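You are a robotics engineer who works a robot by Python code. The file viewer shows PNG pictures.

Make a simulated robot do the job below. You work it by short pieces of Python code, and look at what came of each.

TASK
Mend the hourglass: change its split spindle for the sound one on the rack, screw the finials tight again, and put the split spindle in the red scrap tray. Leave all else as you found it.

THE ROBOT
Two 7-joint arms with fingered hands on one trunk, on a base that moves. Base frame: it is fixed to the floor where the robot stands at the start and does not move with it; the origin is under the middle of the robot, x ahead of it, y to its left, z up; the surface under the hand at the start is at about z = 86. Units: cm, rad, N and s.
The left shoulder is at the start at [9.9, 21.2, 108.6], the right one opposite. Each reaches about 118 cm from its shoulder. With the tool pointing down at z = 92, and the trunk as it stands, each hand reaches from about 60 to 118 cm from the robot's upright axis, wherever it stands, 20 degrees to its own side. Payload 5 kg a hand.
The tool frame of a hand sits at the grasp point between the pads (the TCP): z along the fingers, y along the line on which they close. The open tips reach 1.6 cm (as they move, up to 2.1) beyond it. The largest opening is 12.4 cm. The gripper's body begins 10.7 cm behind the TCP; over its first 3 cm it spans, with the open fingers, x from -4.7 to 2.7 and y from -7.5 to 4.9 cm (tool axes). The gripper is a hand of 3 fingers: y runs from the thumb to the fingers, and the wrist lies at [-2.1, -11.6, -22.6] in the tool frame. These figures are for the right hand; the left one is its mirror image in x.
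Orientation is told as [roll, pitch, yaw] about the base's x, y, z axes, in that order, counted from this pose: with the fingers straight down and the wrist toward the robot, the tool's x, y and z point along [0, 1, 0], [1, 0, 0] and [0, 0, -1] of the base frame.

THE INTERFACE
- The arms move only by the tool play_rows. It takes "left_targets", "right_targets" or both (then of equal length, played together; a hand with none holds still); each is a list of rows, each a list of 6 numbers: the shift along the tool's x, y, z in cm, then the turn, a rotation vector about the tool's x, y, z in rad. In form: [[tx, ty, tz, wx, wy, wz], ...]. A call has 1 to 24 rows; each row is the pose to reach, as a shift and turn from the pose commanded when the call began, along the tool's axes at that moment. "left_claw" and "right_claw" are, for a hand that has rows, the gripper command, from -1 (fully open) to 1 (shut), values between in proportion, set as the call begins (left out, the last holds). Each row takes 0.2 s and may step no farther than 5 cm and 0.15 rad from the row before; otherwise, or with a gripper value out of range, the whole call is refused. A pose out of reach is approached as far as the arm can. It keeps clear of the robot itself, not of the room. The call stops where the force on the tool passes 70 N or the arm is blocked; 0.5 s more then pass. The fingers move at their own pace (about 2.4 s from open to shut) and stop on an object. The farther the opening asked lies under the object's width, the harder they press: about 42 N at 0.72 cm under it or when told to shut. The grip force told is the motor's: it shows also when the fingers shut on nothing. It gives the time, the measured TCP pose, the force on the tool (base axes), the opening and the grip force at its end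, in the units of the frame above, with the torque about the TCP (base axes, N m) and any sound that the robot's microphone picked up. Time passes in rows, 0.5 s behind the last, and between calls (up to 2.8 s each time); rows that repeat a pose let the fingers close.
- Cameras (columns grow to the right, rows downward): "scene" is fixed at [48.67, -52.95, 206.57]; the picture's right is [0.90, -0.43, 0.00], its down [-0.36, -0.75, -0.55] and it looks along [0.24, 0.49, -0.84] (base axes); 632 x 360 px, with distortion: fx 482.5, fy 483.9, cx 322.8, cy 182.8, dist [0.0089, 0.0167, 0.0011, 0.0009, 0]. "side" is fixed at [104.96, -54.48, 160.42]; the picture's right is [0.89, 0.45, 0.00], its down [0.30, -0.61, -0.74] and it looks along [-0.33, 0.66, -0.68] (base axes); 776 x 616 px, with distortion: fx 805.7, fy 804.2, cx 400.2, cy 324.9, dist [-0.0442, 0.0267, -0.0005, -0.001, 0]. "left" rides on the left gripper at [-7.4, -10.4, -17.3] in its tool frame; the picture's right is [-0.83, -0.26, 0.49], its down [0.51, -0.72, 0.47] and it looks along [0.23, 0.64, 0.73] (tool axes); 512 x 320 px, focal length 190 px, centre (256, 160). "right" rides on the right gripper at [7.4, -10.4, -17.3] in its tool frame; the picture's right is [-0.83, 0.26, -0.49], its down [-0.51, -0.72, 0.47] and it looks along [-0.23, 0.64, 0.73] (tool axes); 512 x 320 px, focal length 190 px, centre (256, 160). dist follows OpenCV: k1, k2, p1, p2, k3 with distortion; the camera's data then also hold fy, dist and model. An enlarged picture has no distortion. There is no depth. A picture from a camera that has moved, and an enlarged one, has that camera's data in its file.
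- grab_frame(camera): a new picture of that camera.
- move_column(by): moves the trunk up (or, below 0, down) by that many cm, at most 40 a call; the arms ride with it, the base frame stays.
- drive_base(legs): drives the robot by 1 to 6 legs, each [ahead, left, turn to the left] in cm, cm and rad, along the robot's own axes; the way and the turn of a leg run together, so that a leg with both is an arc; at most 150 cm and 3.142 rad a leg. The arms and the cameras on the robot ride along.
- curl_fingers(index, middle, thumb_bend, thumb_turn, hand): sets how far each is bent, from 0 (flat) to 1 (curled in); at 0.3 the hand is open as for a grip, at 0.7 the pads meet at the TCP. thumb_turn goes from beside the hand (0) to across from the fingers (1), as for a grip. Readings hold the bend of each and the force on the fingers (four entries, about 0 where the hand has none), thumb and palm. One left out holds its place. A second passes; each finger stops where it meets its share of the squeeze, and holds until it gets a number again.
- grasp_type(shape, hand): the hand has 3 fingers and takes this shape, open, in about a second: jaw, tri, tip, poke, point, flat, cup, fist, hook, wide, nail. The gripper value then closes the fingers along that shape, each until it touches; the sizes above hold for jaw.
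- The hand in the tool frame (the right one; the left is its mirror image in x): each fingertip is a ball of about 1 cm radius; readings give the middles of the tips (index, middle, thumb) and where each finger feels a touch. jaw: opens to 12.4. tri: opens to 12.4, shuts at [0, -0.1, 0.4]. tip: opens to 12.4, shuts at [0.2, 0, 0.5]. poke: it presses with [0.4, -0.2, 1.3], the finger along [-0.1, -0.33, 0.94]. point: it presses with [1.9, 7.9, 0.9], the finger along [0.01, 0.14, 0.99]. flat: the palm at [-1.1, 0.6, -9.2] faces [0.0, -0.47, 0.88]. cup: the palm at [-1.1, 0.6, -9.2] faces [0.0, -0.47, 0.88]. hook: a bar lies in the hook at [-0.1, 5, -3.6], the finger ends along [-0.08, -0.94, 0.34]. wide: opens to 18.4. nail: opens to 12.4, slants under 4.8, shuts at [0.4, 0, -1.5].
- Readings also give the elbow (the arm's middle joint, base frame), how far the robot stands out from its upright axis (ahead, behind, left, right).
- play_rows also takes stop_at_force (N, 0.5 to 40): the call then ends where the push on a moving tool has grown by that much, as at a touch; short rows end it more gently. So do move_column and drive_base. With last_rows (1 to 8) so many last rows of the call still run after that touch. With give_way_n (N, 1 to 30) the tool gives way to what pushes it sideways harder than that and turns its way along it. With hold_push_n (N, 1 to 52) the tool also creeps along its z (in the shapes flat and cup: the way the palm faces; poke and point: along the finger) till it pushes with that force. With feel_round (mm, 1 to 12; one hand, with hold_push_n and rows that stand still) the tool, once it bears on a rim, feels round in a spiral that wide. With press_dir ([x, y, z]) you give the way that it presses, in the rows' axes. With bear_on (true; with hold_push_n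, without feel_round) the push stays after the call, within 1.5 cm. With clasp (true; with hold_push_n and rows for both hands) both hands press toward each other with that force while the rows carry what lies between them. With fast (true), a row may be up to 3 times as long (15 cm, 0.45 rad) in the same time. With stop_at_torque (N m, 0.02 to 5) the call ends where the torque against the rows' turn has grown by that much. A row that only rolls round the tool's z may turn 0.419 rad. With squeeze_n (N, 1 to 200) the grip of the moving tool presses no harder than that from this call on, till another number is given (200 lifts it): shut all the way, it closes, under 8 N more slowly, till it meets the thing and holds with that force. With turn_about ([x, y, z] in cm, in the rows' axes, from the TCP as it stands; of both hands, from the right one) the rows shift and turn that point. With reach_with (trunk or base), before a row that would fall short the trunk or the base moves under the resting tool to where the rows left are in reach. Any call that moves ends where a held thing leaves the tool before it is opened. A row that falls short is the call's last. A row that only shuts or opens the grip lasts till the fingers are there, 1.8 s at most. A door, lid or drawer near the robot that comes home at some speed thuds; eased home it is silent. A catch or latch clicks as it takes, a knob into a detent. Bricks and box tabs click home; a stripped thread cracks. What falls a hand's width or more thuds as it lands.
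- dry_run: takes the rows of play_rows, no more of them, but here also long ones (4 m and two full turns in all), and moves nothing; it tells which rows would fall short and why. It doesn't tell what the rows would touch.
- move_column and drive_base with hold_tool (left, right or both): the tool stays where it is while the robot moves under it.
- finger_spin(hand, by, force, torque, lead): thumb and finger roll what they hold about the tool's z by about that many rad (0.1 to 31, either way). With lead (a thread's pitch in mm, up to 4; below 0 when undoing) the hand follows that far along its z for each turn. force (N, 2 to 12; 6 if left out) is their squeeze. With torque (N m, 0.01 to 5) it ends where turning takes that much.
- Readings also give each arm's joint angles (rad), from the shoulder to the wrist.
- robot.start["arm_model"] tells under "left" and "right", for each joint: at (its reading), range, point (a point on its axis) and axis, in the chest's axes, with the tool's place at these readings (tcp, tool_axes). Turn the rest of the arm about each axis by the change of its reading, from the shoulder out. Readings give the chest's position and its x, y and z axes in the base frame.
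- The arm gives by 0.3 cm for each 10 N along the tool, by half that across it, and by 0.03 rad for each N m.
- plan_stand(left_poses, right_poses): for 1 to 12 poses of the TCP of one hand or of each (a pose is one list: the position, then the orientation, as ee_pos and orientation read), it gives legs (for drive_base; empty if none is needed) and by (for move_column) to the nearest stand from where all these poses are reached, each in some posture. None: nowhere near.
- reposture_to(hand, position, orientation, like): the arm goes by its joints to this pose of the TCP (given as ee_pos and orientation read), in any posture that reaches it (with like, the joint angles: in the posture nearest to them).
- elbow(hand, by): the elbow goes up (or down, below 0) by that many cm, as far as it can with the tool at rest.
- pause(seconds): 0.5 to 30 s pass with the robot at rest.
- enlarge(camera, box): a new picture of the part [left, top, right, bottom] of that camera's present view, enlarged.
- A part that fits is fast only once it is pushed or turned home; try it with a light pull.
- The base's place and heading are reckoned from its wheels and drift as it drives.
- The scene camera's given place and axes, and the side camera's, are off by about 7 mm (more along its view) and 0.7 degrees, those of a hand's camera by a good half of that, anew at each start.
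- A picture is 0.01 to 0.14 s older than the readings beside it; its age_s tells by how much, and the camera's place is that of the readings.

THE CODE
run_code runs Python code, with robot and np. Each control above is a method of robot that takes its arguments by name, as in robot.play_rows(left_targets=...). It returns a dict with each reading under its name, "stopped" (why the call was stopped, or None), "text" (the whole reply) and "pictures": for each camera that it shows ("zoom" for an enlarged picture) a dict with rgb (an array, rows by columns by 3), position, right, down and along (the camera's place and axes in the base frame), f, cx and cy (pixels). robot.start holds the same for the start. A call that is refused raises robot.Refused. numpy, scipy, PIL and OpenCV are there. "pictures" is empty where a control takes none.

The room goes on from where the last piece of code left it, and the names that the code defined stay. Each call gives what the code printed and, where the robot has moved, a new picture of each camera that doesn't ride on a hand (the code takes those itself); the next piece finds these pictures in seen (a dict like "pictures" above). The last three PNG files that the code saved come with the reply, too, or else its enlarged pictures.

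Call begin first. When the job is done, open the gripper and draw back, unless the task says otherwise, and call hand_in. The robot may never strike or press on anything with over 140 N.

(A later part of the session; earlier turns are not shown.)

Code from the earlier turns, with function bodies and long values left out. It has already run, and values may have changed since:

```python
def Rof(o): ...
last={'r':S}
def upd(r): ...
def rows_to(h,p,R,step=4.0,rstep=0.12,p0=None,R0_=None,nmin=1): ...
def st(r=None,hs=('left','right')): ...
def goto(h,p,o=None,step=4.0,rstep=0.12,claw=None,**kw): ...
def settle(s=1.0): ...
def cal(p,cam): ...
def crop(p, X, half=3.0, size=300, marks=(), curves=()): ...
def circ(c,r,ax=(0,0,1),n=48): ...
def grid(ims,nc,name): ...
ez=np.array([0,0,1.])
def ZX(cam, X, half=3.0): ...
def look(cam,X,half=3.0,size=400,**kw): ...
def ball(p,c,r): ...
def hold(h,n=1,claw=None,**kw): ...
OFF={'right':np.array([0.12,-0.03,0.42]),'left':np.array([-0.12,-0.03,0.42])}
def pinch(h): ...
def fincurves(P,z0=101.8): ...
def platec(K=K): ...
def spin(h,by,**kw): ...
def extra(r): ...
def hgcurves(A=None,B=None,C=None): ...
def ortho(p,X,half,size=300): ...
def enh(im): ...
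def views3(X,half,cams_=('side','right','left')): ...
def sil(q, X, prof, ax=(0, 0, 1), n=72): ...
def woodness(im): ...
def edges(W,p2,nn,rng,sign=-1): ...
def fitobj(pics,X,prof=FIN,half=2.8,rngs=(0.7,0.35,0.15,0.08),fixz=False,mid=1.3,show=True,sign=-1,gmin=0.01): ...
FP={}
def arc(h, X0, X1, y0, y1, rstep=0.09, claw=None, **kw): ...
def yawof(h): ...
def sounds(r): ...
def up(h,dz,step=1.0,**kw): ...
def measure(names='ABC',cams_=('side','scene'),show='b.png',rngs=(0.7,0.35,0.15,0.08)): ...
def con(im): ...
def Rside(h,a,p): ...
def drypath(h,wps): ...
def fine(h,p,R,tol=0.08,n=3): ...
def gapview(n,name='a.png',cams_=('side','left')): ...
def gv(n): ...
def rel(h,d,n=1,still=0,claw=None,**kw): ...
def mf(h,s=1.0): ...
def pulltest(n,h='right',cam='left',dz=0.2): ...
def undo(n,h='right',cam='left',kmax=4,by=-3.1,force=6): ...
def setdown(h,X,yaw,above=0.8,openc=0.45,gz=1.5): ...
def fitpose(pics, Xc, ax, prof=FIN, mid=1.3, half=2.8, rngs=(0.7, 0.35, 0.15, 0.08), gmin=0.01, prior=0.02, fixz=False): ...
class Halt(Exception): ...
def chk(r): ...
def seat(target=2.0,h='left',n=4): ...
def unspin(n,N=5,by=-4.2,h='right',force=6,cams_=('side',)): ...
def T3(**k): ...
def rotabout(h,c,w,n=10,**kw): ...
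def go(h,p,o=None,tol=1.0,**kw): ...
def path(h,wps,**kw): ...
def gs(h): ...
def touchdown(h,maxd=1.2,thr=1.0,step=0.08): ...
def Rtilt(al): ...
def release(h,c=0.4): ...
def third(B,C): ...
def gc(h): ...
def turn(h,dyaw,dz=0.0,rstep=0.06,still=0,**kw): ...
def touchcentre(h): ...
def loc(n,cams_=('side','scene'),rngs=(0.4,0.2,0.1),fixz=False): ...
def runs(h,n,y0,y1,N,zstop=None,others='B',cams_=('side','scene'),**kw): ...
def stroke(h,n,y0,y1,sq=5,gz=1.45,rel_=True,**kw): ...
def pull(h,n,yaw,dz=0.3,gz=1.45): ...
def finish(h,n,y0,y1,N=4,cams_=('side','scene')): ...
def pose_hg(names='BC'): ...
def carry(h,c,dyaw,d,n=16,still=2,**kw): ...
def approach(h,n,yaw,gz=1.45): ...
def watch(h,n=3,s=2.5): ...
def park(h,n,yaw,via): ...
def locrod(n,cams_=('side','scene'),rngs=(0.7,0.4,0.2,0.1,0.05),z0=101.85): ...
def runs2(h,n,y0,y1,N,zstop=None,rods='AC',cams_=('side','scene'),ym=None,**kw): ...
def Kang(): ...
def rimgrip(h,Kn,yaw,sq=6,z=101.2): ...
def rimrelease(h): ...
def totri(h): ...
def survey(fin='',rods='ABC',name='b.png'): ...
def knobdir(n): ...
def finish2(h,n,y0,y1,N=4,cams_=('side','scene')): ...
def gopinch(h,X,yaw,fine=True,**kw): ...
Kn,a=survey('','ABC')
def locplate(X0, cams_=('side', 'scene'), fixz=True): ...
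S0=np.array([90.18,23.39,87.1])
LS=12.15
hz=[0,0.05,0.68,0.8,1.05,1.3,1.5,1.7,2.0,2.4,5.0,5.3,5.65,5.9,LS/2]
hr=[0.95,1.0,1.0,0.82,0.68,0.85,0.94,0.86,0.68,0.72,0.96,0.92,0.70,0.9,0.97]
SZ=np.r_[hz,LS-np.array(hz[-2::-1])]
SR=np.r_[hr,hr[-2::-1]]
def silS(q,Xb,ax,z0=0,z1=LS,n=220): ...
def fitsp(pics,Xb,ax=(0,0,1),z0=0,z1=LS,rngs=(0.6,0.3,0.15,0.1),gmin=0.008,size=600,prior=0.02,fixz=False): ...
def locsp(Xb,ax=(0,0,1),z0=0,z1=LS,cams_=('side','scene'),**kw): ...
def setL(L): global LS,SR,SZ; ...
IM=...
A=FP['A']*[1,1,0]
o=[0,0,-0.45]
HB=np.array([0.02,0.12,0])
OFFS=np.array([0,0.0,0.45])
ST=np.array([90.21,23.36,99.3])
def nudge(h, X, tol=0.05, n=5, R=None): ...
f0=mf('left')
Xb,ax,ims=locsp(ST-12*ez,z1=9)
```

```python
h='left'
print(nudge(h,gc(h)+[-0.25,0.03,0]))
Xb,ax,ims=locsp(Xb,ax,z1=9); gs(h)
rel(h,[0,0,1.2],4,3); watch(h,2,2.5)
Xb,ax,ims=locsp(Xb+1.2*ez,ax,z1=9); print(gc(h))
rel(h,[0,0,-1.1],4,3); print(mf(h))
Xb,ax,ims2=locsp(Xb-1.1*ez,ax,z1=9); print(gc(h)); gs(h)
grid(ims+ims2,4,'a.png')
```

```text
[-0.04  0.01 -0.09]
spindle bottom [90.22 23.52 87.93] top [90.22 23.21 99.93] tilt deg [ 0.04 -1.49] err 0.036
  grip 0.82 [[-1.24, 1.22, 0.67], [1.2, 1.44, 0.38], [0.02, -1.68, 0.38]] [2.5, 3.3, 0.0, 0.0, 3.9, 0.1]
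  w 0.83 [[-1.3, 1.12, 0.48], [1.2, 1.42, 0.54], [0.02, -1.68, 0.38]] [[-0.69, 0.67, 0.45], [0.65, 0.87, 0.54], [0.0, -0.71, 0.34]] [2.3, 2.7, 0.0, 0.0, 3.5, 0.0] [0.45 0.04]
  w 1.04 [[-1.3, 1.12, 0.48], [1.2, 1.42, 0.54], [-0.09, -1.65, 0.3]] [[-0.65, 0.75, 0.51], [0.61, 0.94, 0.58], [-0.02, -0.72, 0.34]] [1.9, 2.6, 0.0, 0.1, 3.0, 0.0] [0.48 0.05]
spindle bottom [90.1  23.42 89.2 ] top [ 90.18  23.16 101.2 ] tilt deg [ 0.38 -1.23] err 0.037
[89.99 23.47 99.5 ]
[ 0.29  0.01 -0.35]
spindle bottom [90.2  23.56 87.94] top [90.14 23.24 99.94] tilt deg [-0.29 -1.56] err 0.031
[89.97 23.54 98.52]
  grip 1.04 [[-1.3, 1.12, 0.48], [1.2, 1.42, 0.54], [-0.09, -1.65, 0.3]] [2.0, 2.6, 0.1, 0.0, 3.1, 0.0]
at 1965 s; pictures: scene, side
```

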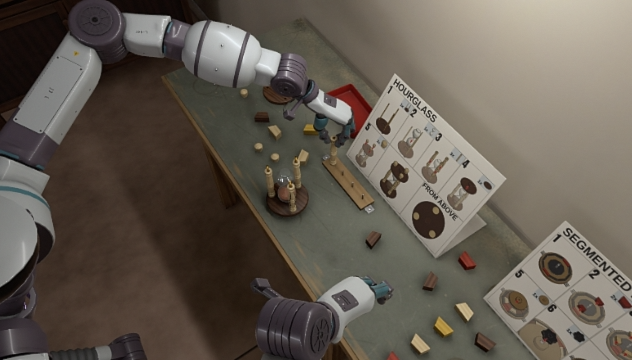

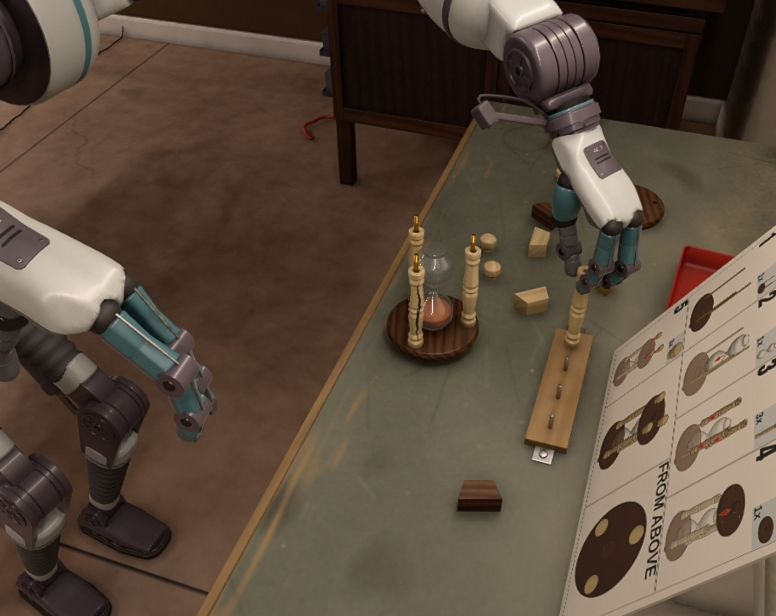

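```python
grid([look(c,ST-1*ez,3.5,600) for c in ('side','scene','left')]+ims2+[look('left',ST-7*ez,7,600)],3,'a.png')
```

```text
at 1965 s; pictures: a.png
```

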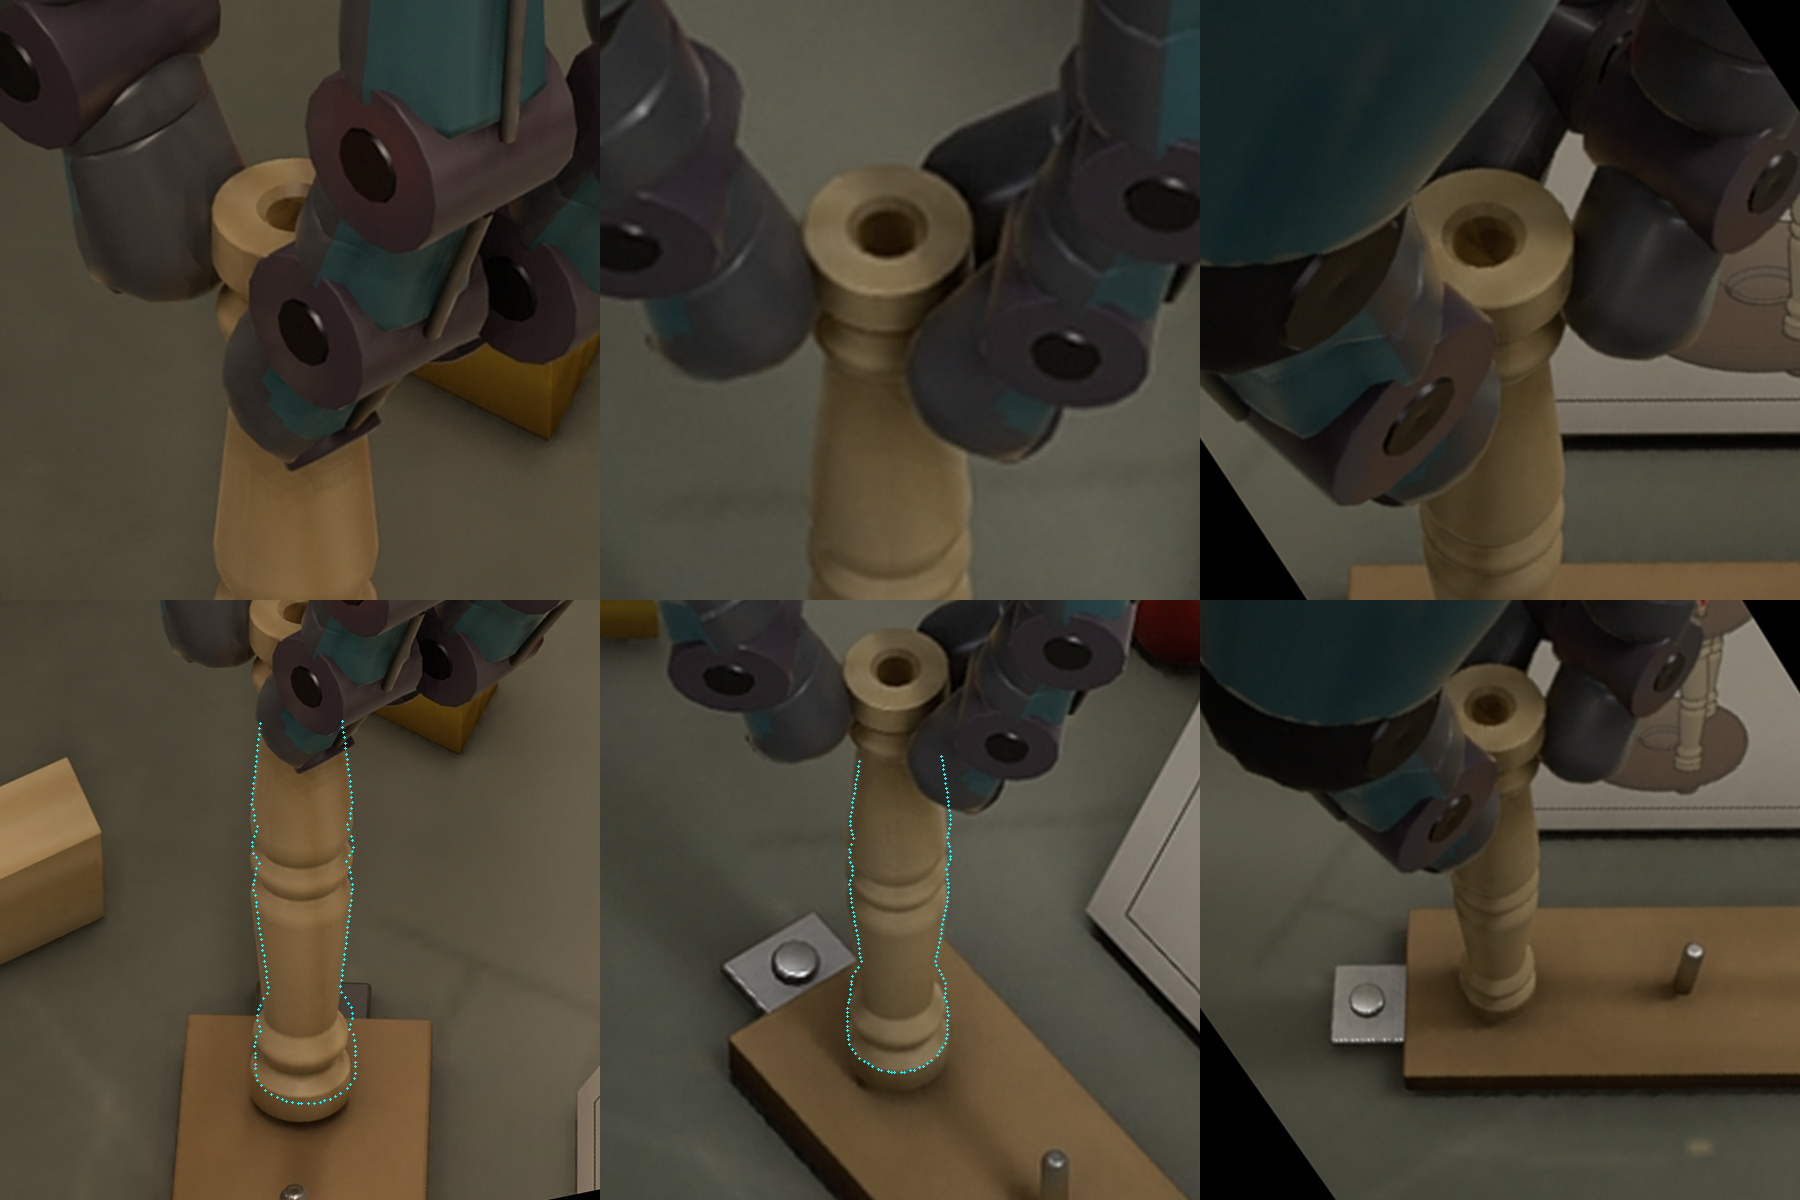

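```python
rel(h,[0,0,-0.2],2,3); release(h,0.45); gs(h)
up(h,3,step=0.8); up(h,8,step=2)
Xb,ax,ims=locsp([90.22,23.4,87.3],rngs=(0.25,0.15,0.1),fixz=True)
HB=np.array([-0.2,0.14,0])
SA=np.array([72.34,13.32,100.45])
path(h,[(SA+HB+10*ez,o)],step=3)
chk(gopinch(h,SA+HB+4.5*ez,-0.45,step=1.5)); chk(gopinch(h,SA+HB+1.5*ez,-0.45,step=0.6,stop_at_force=2.5))
print(gc(h))
grid([look(c,SA,5,600) for c in ('side','scene','left')],3,'a.png')
```

```text
grip 3.1 [[-1.25, 2.65, 0.45], [1.21, 2.63, 0.52], [0.01, -2.81, 0.38]] [0.0, 0.0, 0.0, 0.0, 0.1, 0.0]
spindle bottom [90.22 23.47 87.3 ] top [90.17 23.32 99.3 ] tilt deg [-0.24 -0.72] err 0.024
left [72.18, 13.67, 110.63] [-0.001, 0.0, -0.45] elbow [34.69, 53.87, 141.6] [-0.246, 2.334, 0.908, 1.986, 1.62, -0.799, 0.703]
[ 71.96  13.54 102.06]
at 1985 s; pictures: scene, side, a.png
```

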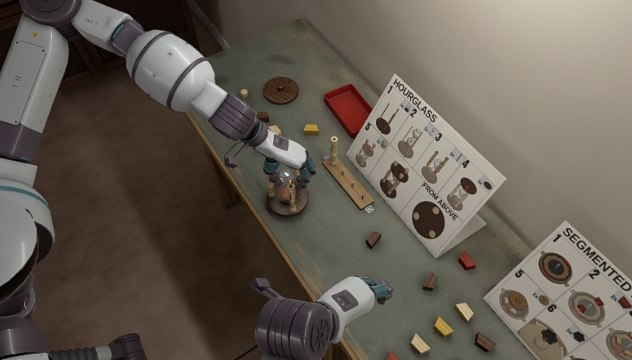

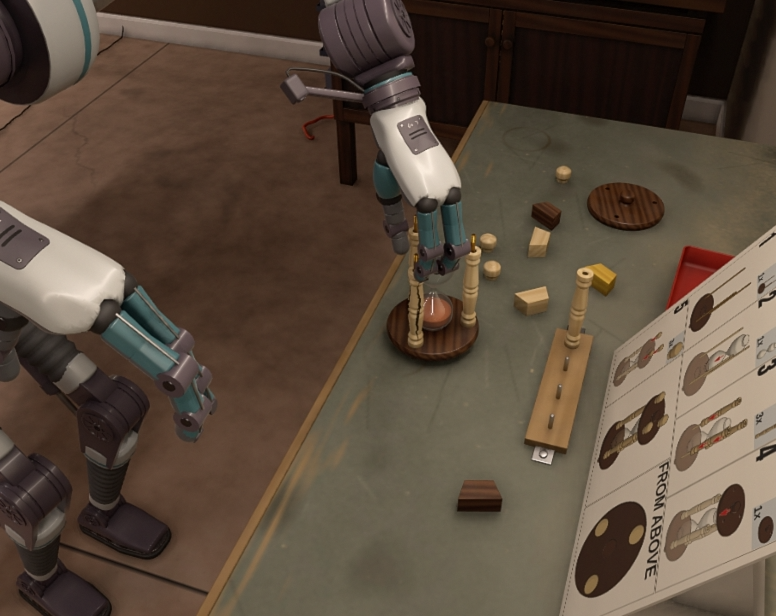

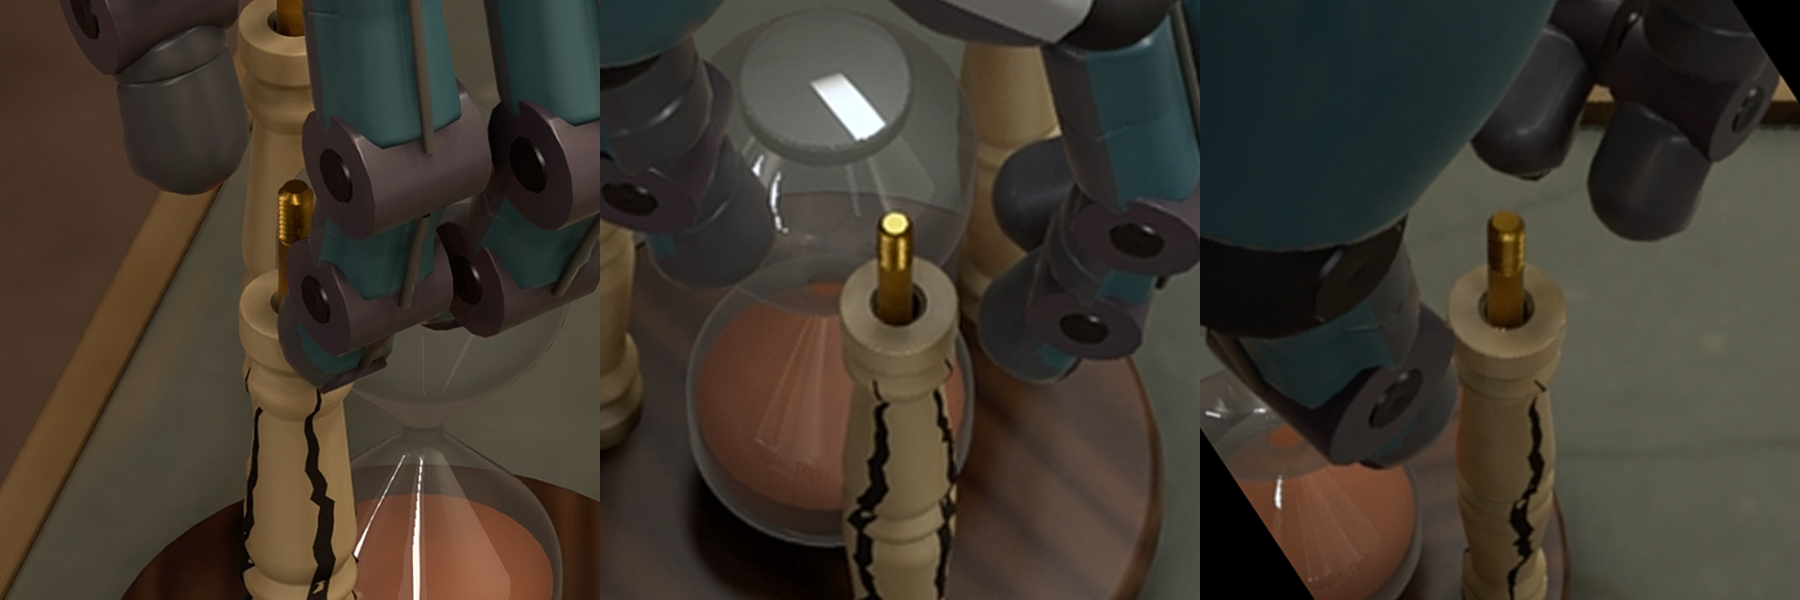

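```python
XG=SA+HB-1.05*ez
chk(gopinch(h,XG,-0.45,step=0.4,stop_at_force=2.0)); print(nudge(h,XG))
f0=mf(h); hold(h,8,1.0,squeeze_n=4); watch(h,2,2.0); print(mf(h)-f0,gc(h))
Xb,ax,ims=locsp(SA-12*ez,z1=9,rngs=(0.25,0.15,0.1),fixz=True)
grid([look(c,SA-1*ez,5,600) for c in ('side','scene','left')]+ims+[look('side',Kn+94*ez,9,600)],3,'a.png')
```

```text
[-0.02  0.02  0.01]
  w 0.87 [[-1.32, 1.33, 0.51], [1.27, 1.43, 0.31], [0.02, -1.61, 0.43]] [[-0.71, 0.75, 0.46], [0.71, 0.63, 0.41], [0.04, -0.8, 0.4]] [3.0, 1.0, 0.1, 0.0, 4.0, 0.0] [-0.2   0.03]
  w 0.87 [[-1.32, 1.33, 0.51], [1.27, 1.43, 0.31], [0.02, -1.61, 0.43]] [[-0.67, 0.64, 0.49], [0.74, 0.76, 0.38], [-0.01, -0.76, 0.47]] [3.0, 0.9, 0.1, 0.0, 3.9, 0.0] [0.28 0.04]
[-0.1  -1.06  0.32] [72.14 13.43 99.4 ]
spindle bottom [72.36 13.38 88.45] top [ 72.29  13.62 100.45] tilt deg [-0.34  1.16] err 0.026
at 1996 s; pictures: scene, side, a.png
```

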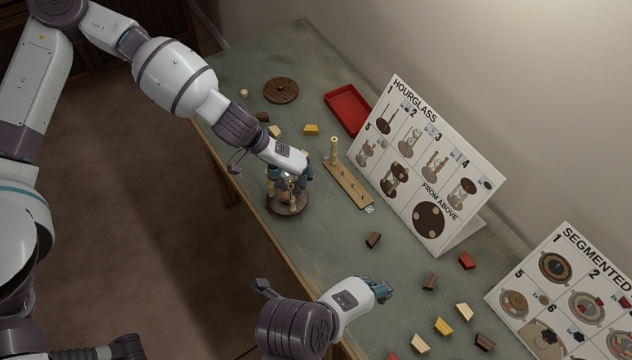

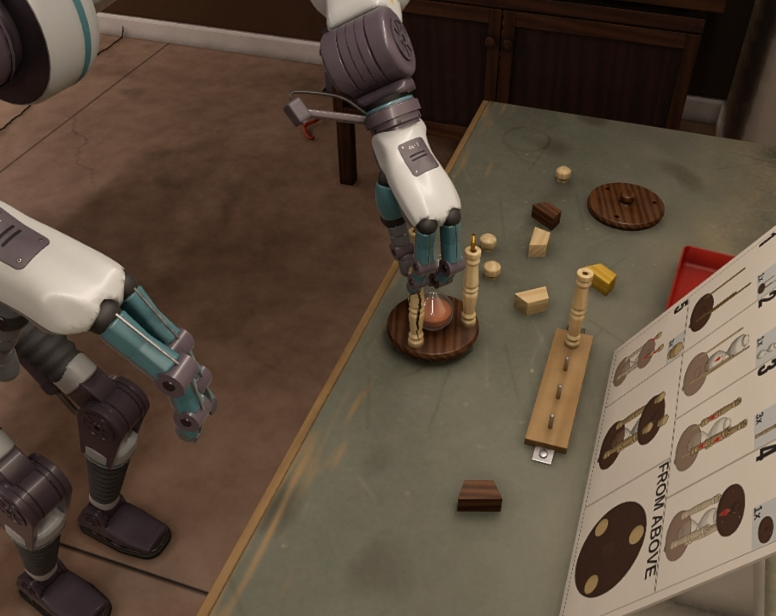

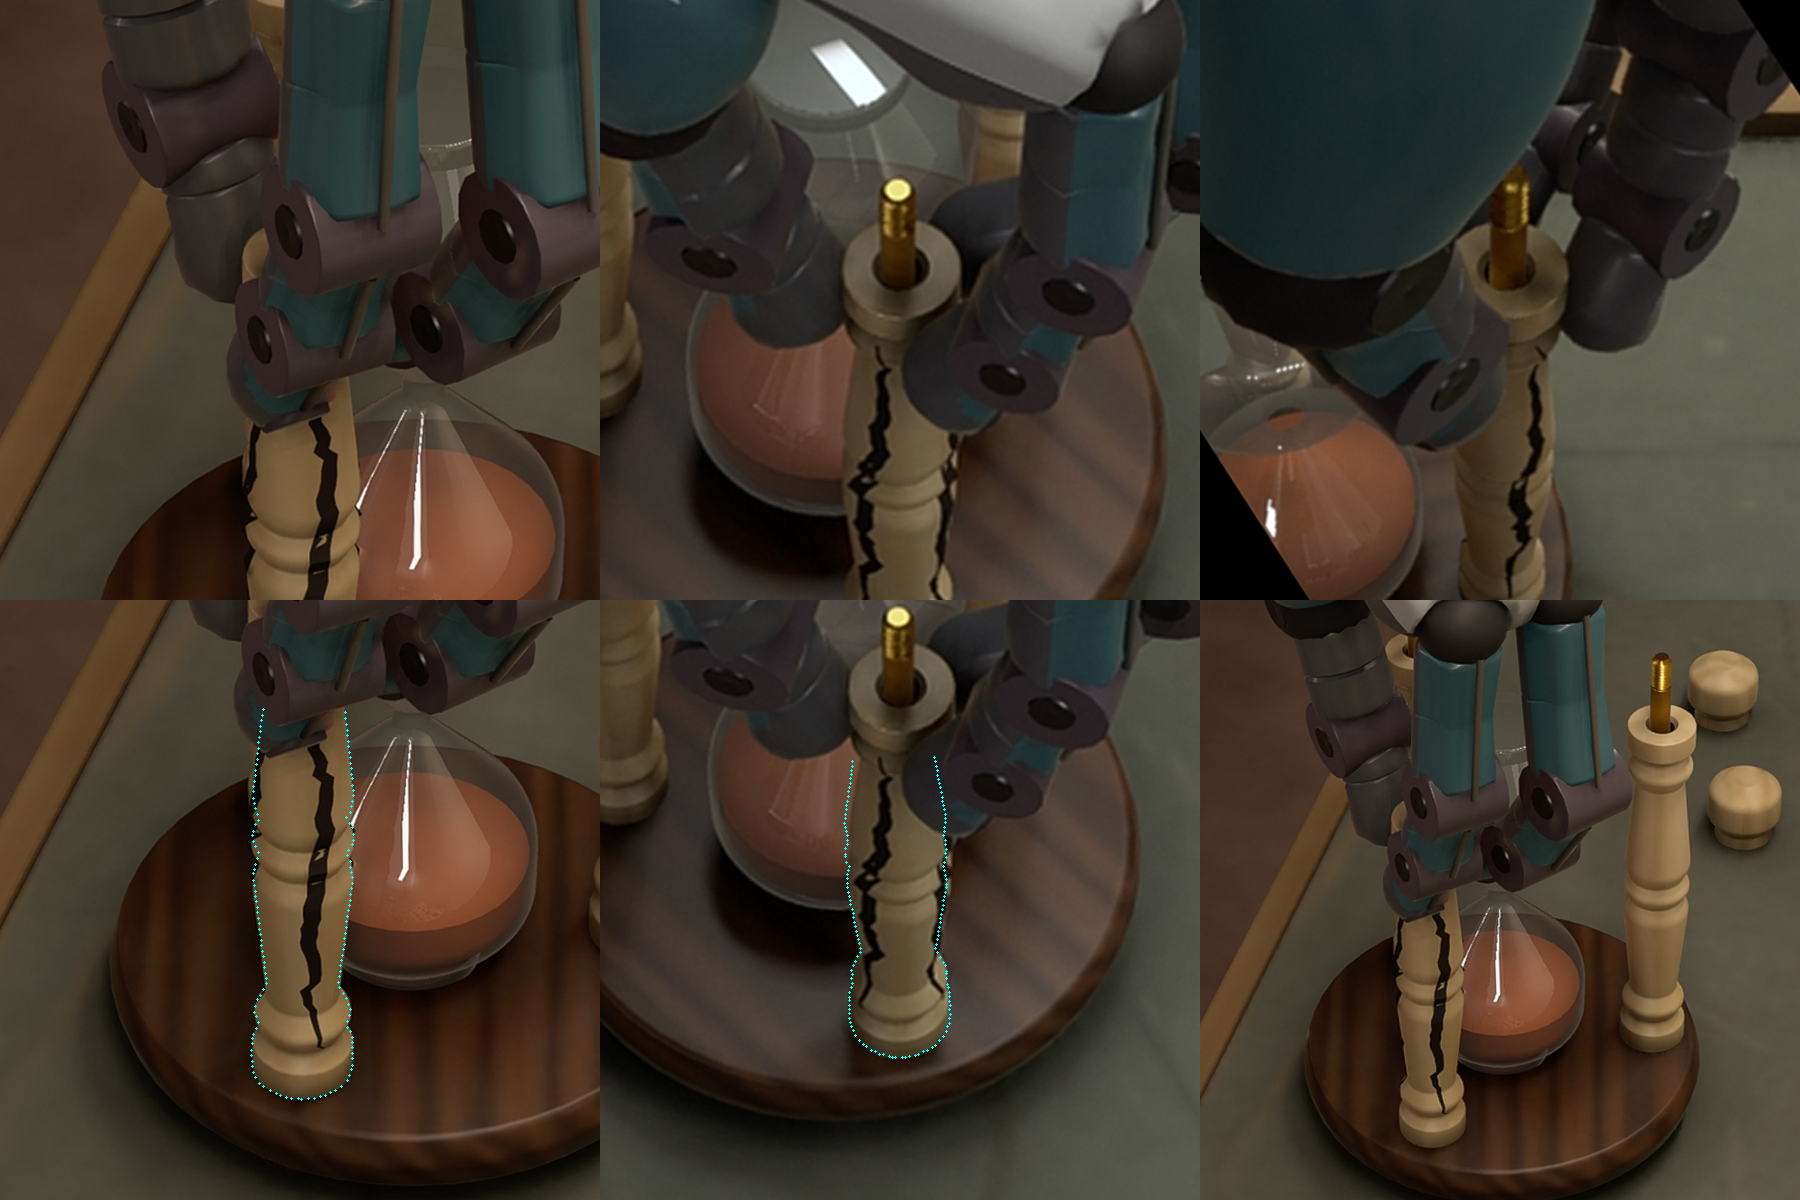

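```python
F0=f0.copy()
for i in range(4):
    rel(h,[0,-0.09,0],1,3); f=mf(h)-F0; print(gc(h),f,last['r']['left_finger forces'])
    if abs(f[1])<0.35: break
Xb,ax,ims=locsp(SA-12*ez,z1=9,rngs=(0.25,0.15,0.1),fixz=True)
print(locrod('C')[:2]); gs(h)
```

```text
[72.22 13.38 99.4 ] [-0.35 -0.38  0.09] [2.8, 1.1, 0.0, 0.1, 4.1, 0.0]
[72.32 13.27 99.37] [ 0.21 -0.2   0.33] [2.9, 1.2, 0.0, 0.1, 3.8, 0.0]
spindle bottom [72.39 13.35 88.45] top [ 72.32  13.5  100.45] tilt deg [-0.33  0.72] err 0.029
(array([ 76.72,  19.44, 101.85]), np.float64(0.005466075379865458))
  grip 0.87 [[-1.35, 1.2, 0.51], [1.27, 1.43, 0.31], [-0.05, -1.72, 0.36]] [2.9, 1.2, 0.0, 0.1, 3.8, 0.0]
at 2000 s; pictures: scene, side, 2792_zoom.png, 2794_zoom.png, 2796_zoom.png
```

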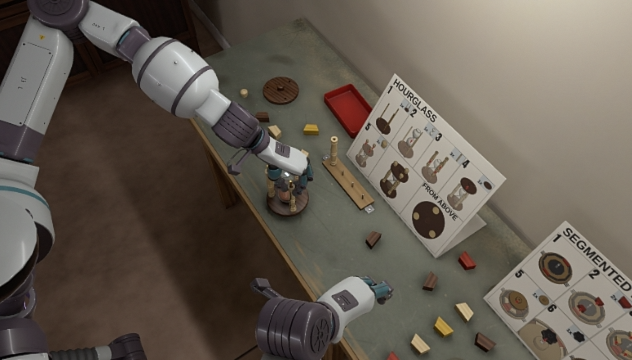

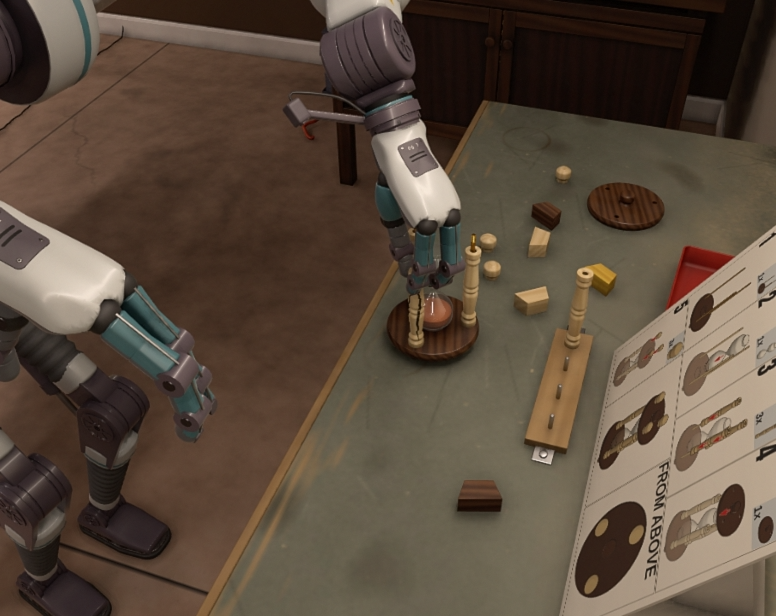

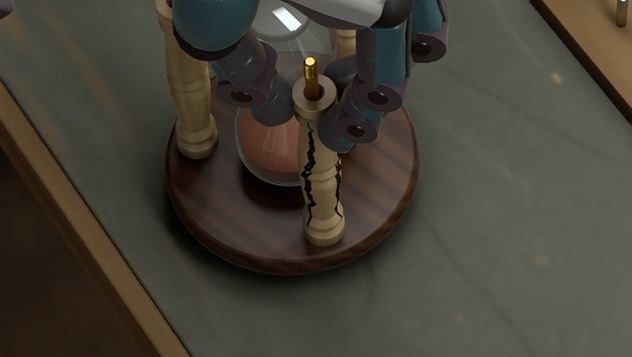

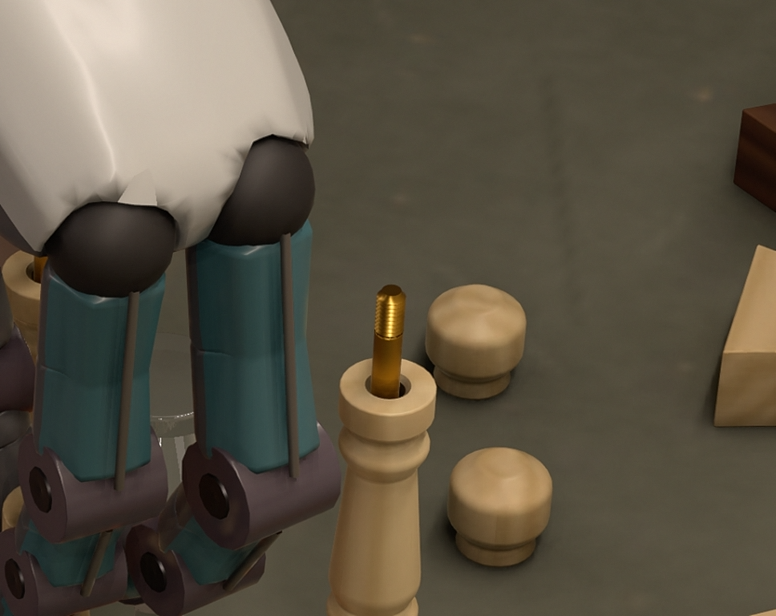

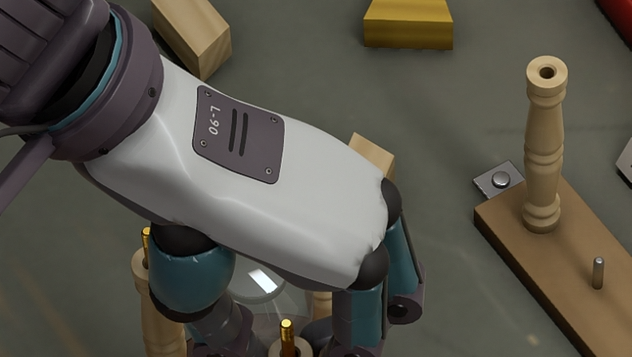

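```python
RS=Rof([0,0,-0.45])
def vstep(h,xy,z,R,n=4,still=4,**kw):
    p=np.r_[xy[:2],z]-R@OFF[h]; rows=rows_to(h,p,R,nmin=n); rows+=[rows[-1]]*still
    r=upd(robot.play_rows(**{h+'_targets':rows},**kw)); sounds(r)
    if r['stopped']: print('STOPPED',r['stopped'])
    return np.array(r.get(h+'_mean force',r[h+'_wrist_force']))
xy=np.array([72.26,13.24])
for z in [99.8,100.4,101.2,102.2]:
    f=vstep(h,xy,z,RS)-F0; print(gc(h),f,last['r']['left_finger forces'])
    if np.linalg.norm(f)>1.3: break
Xb,ax,ims=locsp(np.r_[SA[:2],gc(h)[2]-10.95],z1=9,rngs=(0.25,0.15,0.1),fixz=True)
grid(ims+[look('side',Kn+96*ez,10,600)],3,'a.png')
```

```text
[72.26 13.22 99.9 ] [ 0.38 -0.09  0.44] [3.3, 1.4, 0.1, 0.1, 4.4, 0.0]
[ 72.31  13.17 100.4 ] [ 0.34 -0.25  0.28] [3.4, 1.6, 0.0, 0.0, 4.3, 0.0]
[ 72.11  13.45 101.21] [ 0.51 -0.79  0.12] [3.7, 1.6, 0.0, 0.0, 4.4, 0.1]
[ 72.37  13.1  102.24] [ 0.   -0.12  0.12] [3.3, 1.8, 0.0, 0.0, 4.6, 0.1]
spindle bottom [72.53 13.17 91.29] top [ 72.46  13.5  103.29] tilt deg [-0.3   1.57] err 0.037
at 2007 s; pictures: scene, side, a.png
```

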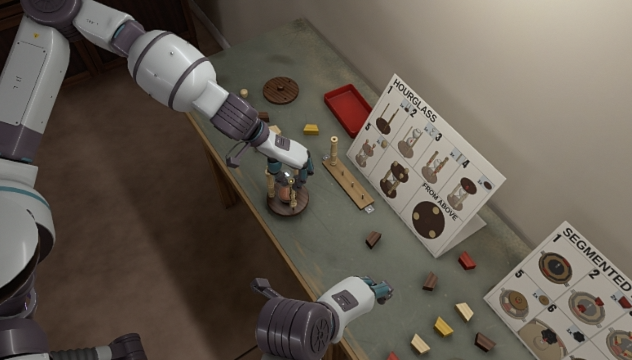

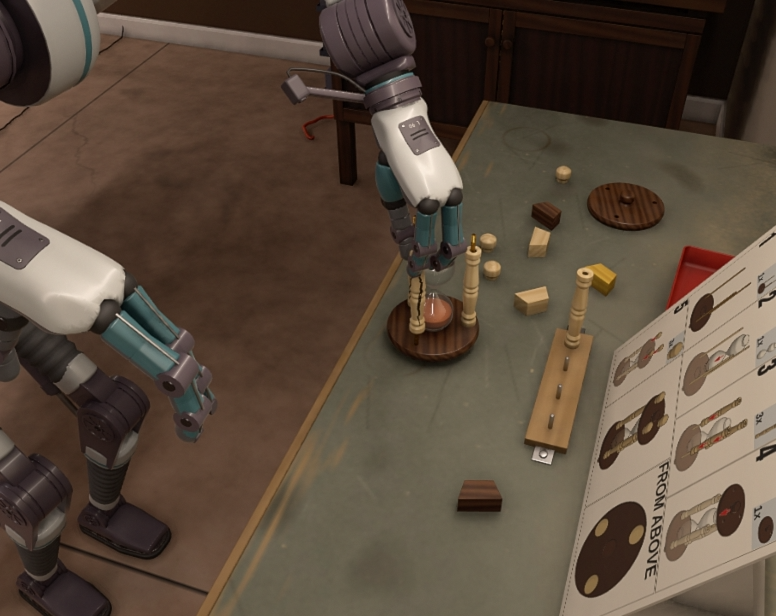

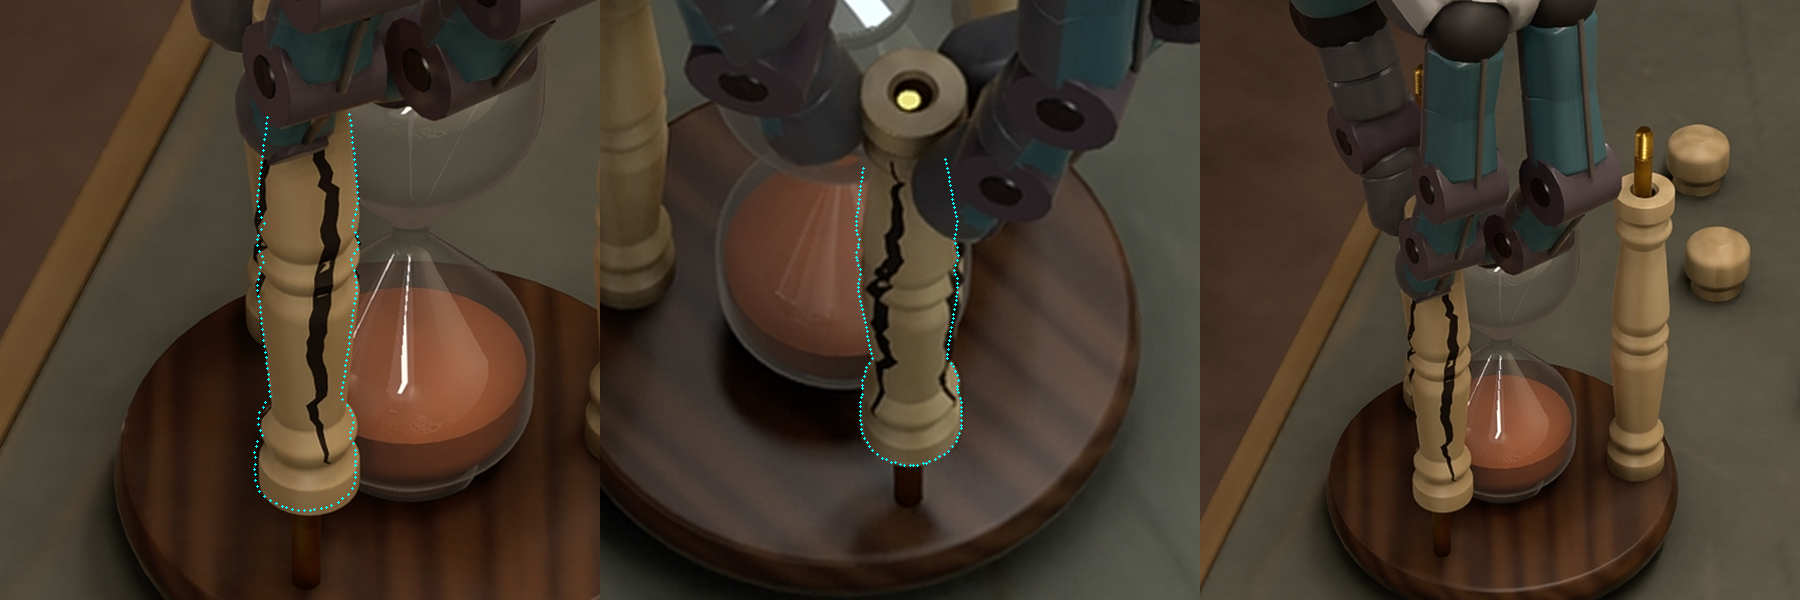

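```python
def climb(h,xy,z1,dz,F0,fmax=1.3,g=0.5,n=4):
    while abs(z1-gc(h)[2])>0.12:
        c=gc(h); d=np.r_[(xy-c[:2])*g,np.clip(z1-c[2],-dz,dz)]
        r=rel(h,d,n,4); f=np.array(r[h+'_mean force'])-F0
        print(gc(h),f,r[h+'_finger forces'],r[h+'_gripper_width'])
        if r['stopped'] or np.linalg.norm(f)>fmax: print('FORCE'); return False
    return True
F0=F0+[0.2,0,0.2]
ok=climb(h,np.array([72.26,13.18]),112.0,1.3,F0)
Xb,ax,ims=locsp(np.r_[SA[:2],gc(h)[2]-11.0],z1=9,rngs=(0.25,0.15,0.1),fixz=True)
grid(ims+[look('side',Kn+98*ez,13,600)],3,'a.png')
```

```text
[ 72.28  13.07 103.52] [-0.06 -0.19  0.27] [3.3, 2.0, 0.0, 0.0, 4.6, 0.0] 0.76
[ 72.18  13.32 104.78] [-0.07 -0.52  0.03] [3.6, 2.1, 0.0, 0.0, 4.5, 0.1] 0.76
[ 72.13  13.25 106.05] [ 0.46 -0.39 -0.04] [3.5, 2.0, 0.0, 0.0, 4.5, 0.0] 0.76
[ 72.22  13.15 107.44] [-0.14 -0.42 -0.3 ] [3.7, 1.9, 0.1, 0.0, 4.6, 0.1] 0.65
[ 72.31  13.22 108.8 ] [ 0.37 -0.19 -0.26] [3.6, 1.9, 0.0, 0.1, 4.5, 0.1] 0.65
[ 72.25  13.02 110.01] [-0.02 -0.49  0.04] [4.5, 2.5, 0.0, 0.1, 4.5, 0.1] 0.89
[ 72.34  13.16 111.32] [ 0.06 -0.66 -0.44] [4.5, 2.4, 0.1, 0.1, 4.5, 0.0] 0.89
[ 72.29  13.21 111.99] [ 0.33 -0.42  0.06] [4.5, 2.4, 0.0, 0.0, 4.5, 0.1] 0.89
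spindle bottom [ 72.45  13.24 100.99] top [ 72.52  13.33 112.99] tilt deg [0.33 0.42] err 0.025
at 2020 s; pictures: scene, side, a.png
```

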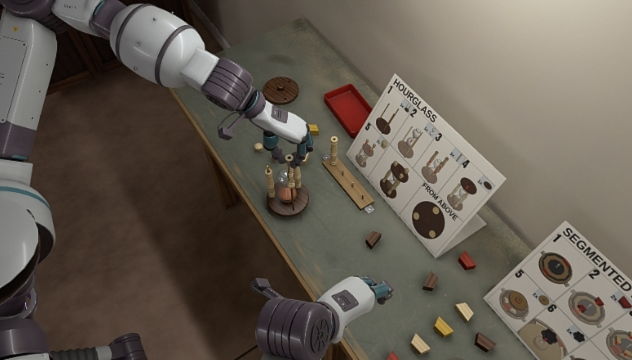

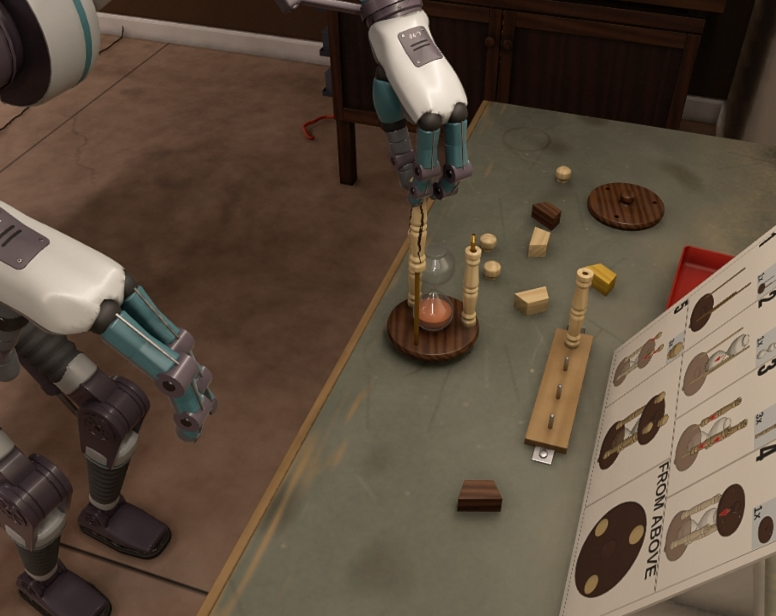

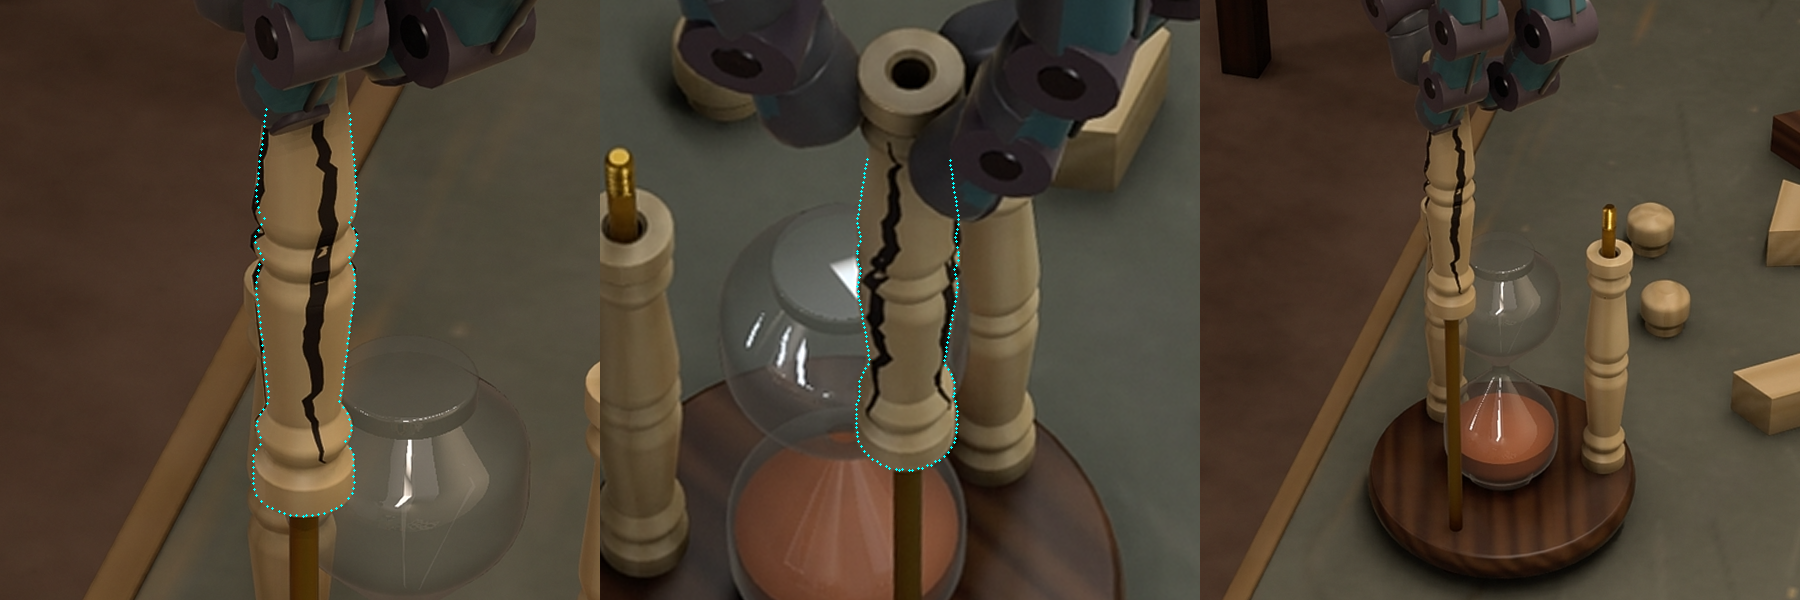

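```python
ok=climb(h,np.array([72.22,13.18]),116.5,0.9,F0)
F1=mf(h,2); print(F1,F0)
Xb,ax,ims=locsp(np.r_[SA[:2],gc(h)[2]-11.0],z1=9,rngs=(0.5,0.25,0.15,0.1),fixz=True)
grid(ims+[look('side',Kn+100*ez,14,600)],3,'a.png')
```

```text
[ 72.36  13.29 112.71] [ 0.34 -0.41 -0.  ] [4.5, 2.4, 0.1, 0.0, 4.4, 0.0] 0.89
[ 72.01  13.22 113.82] [-0.11 -0.24  0.11] [4.5, 2.3, 0.1, 0.0, 4.6, 0.0] 0.78
[ 72.17  13.14 114.71] [ 0.48 -0.1  -0.41] [4.6, 2.3, 0.1, 0.0, 4.6, 0.0] 0.78
[ 72.15  13.25 115.51] [ 0.05 -0.55  0.08] [4.6, 2.3, 0.0, 0.0, 4.5, 0.0] 0.78
[ 72.25  13.16 116.34] [ 0.22  0.16 -0.14] [4.7, 2.3, 0.1, 0.0, 4.6, 0.0] 0.78
[ 72.28  13.31 116.52] [ 0.02 -0.34 -0.24] [4.6, 2.3, 0.1, 0.0, 4.5, 0.0] 0.78
[-0.14 -0.15 -0.05] [-0.17  0.31 -0.09]
spindle bottom [ 72.63  13.19 105.52] top [ 72.53  13.24 117.52] tilt deg [-0.5   0.27] err 0.032
at 2032 s; pictures: scene, side, a.png
```

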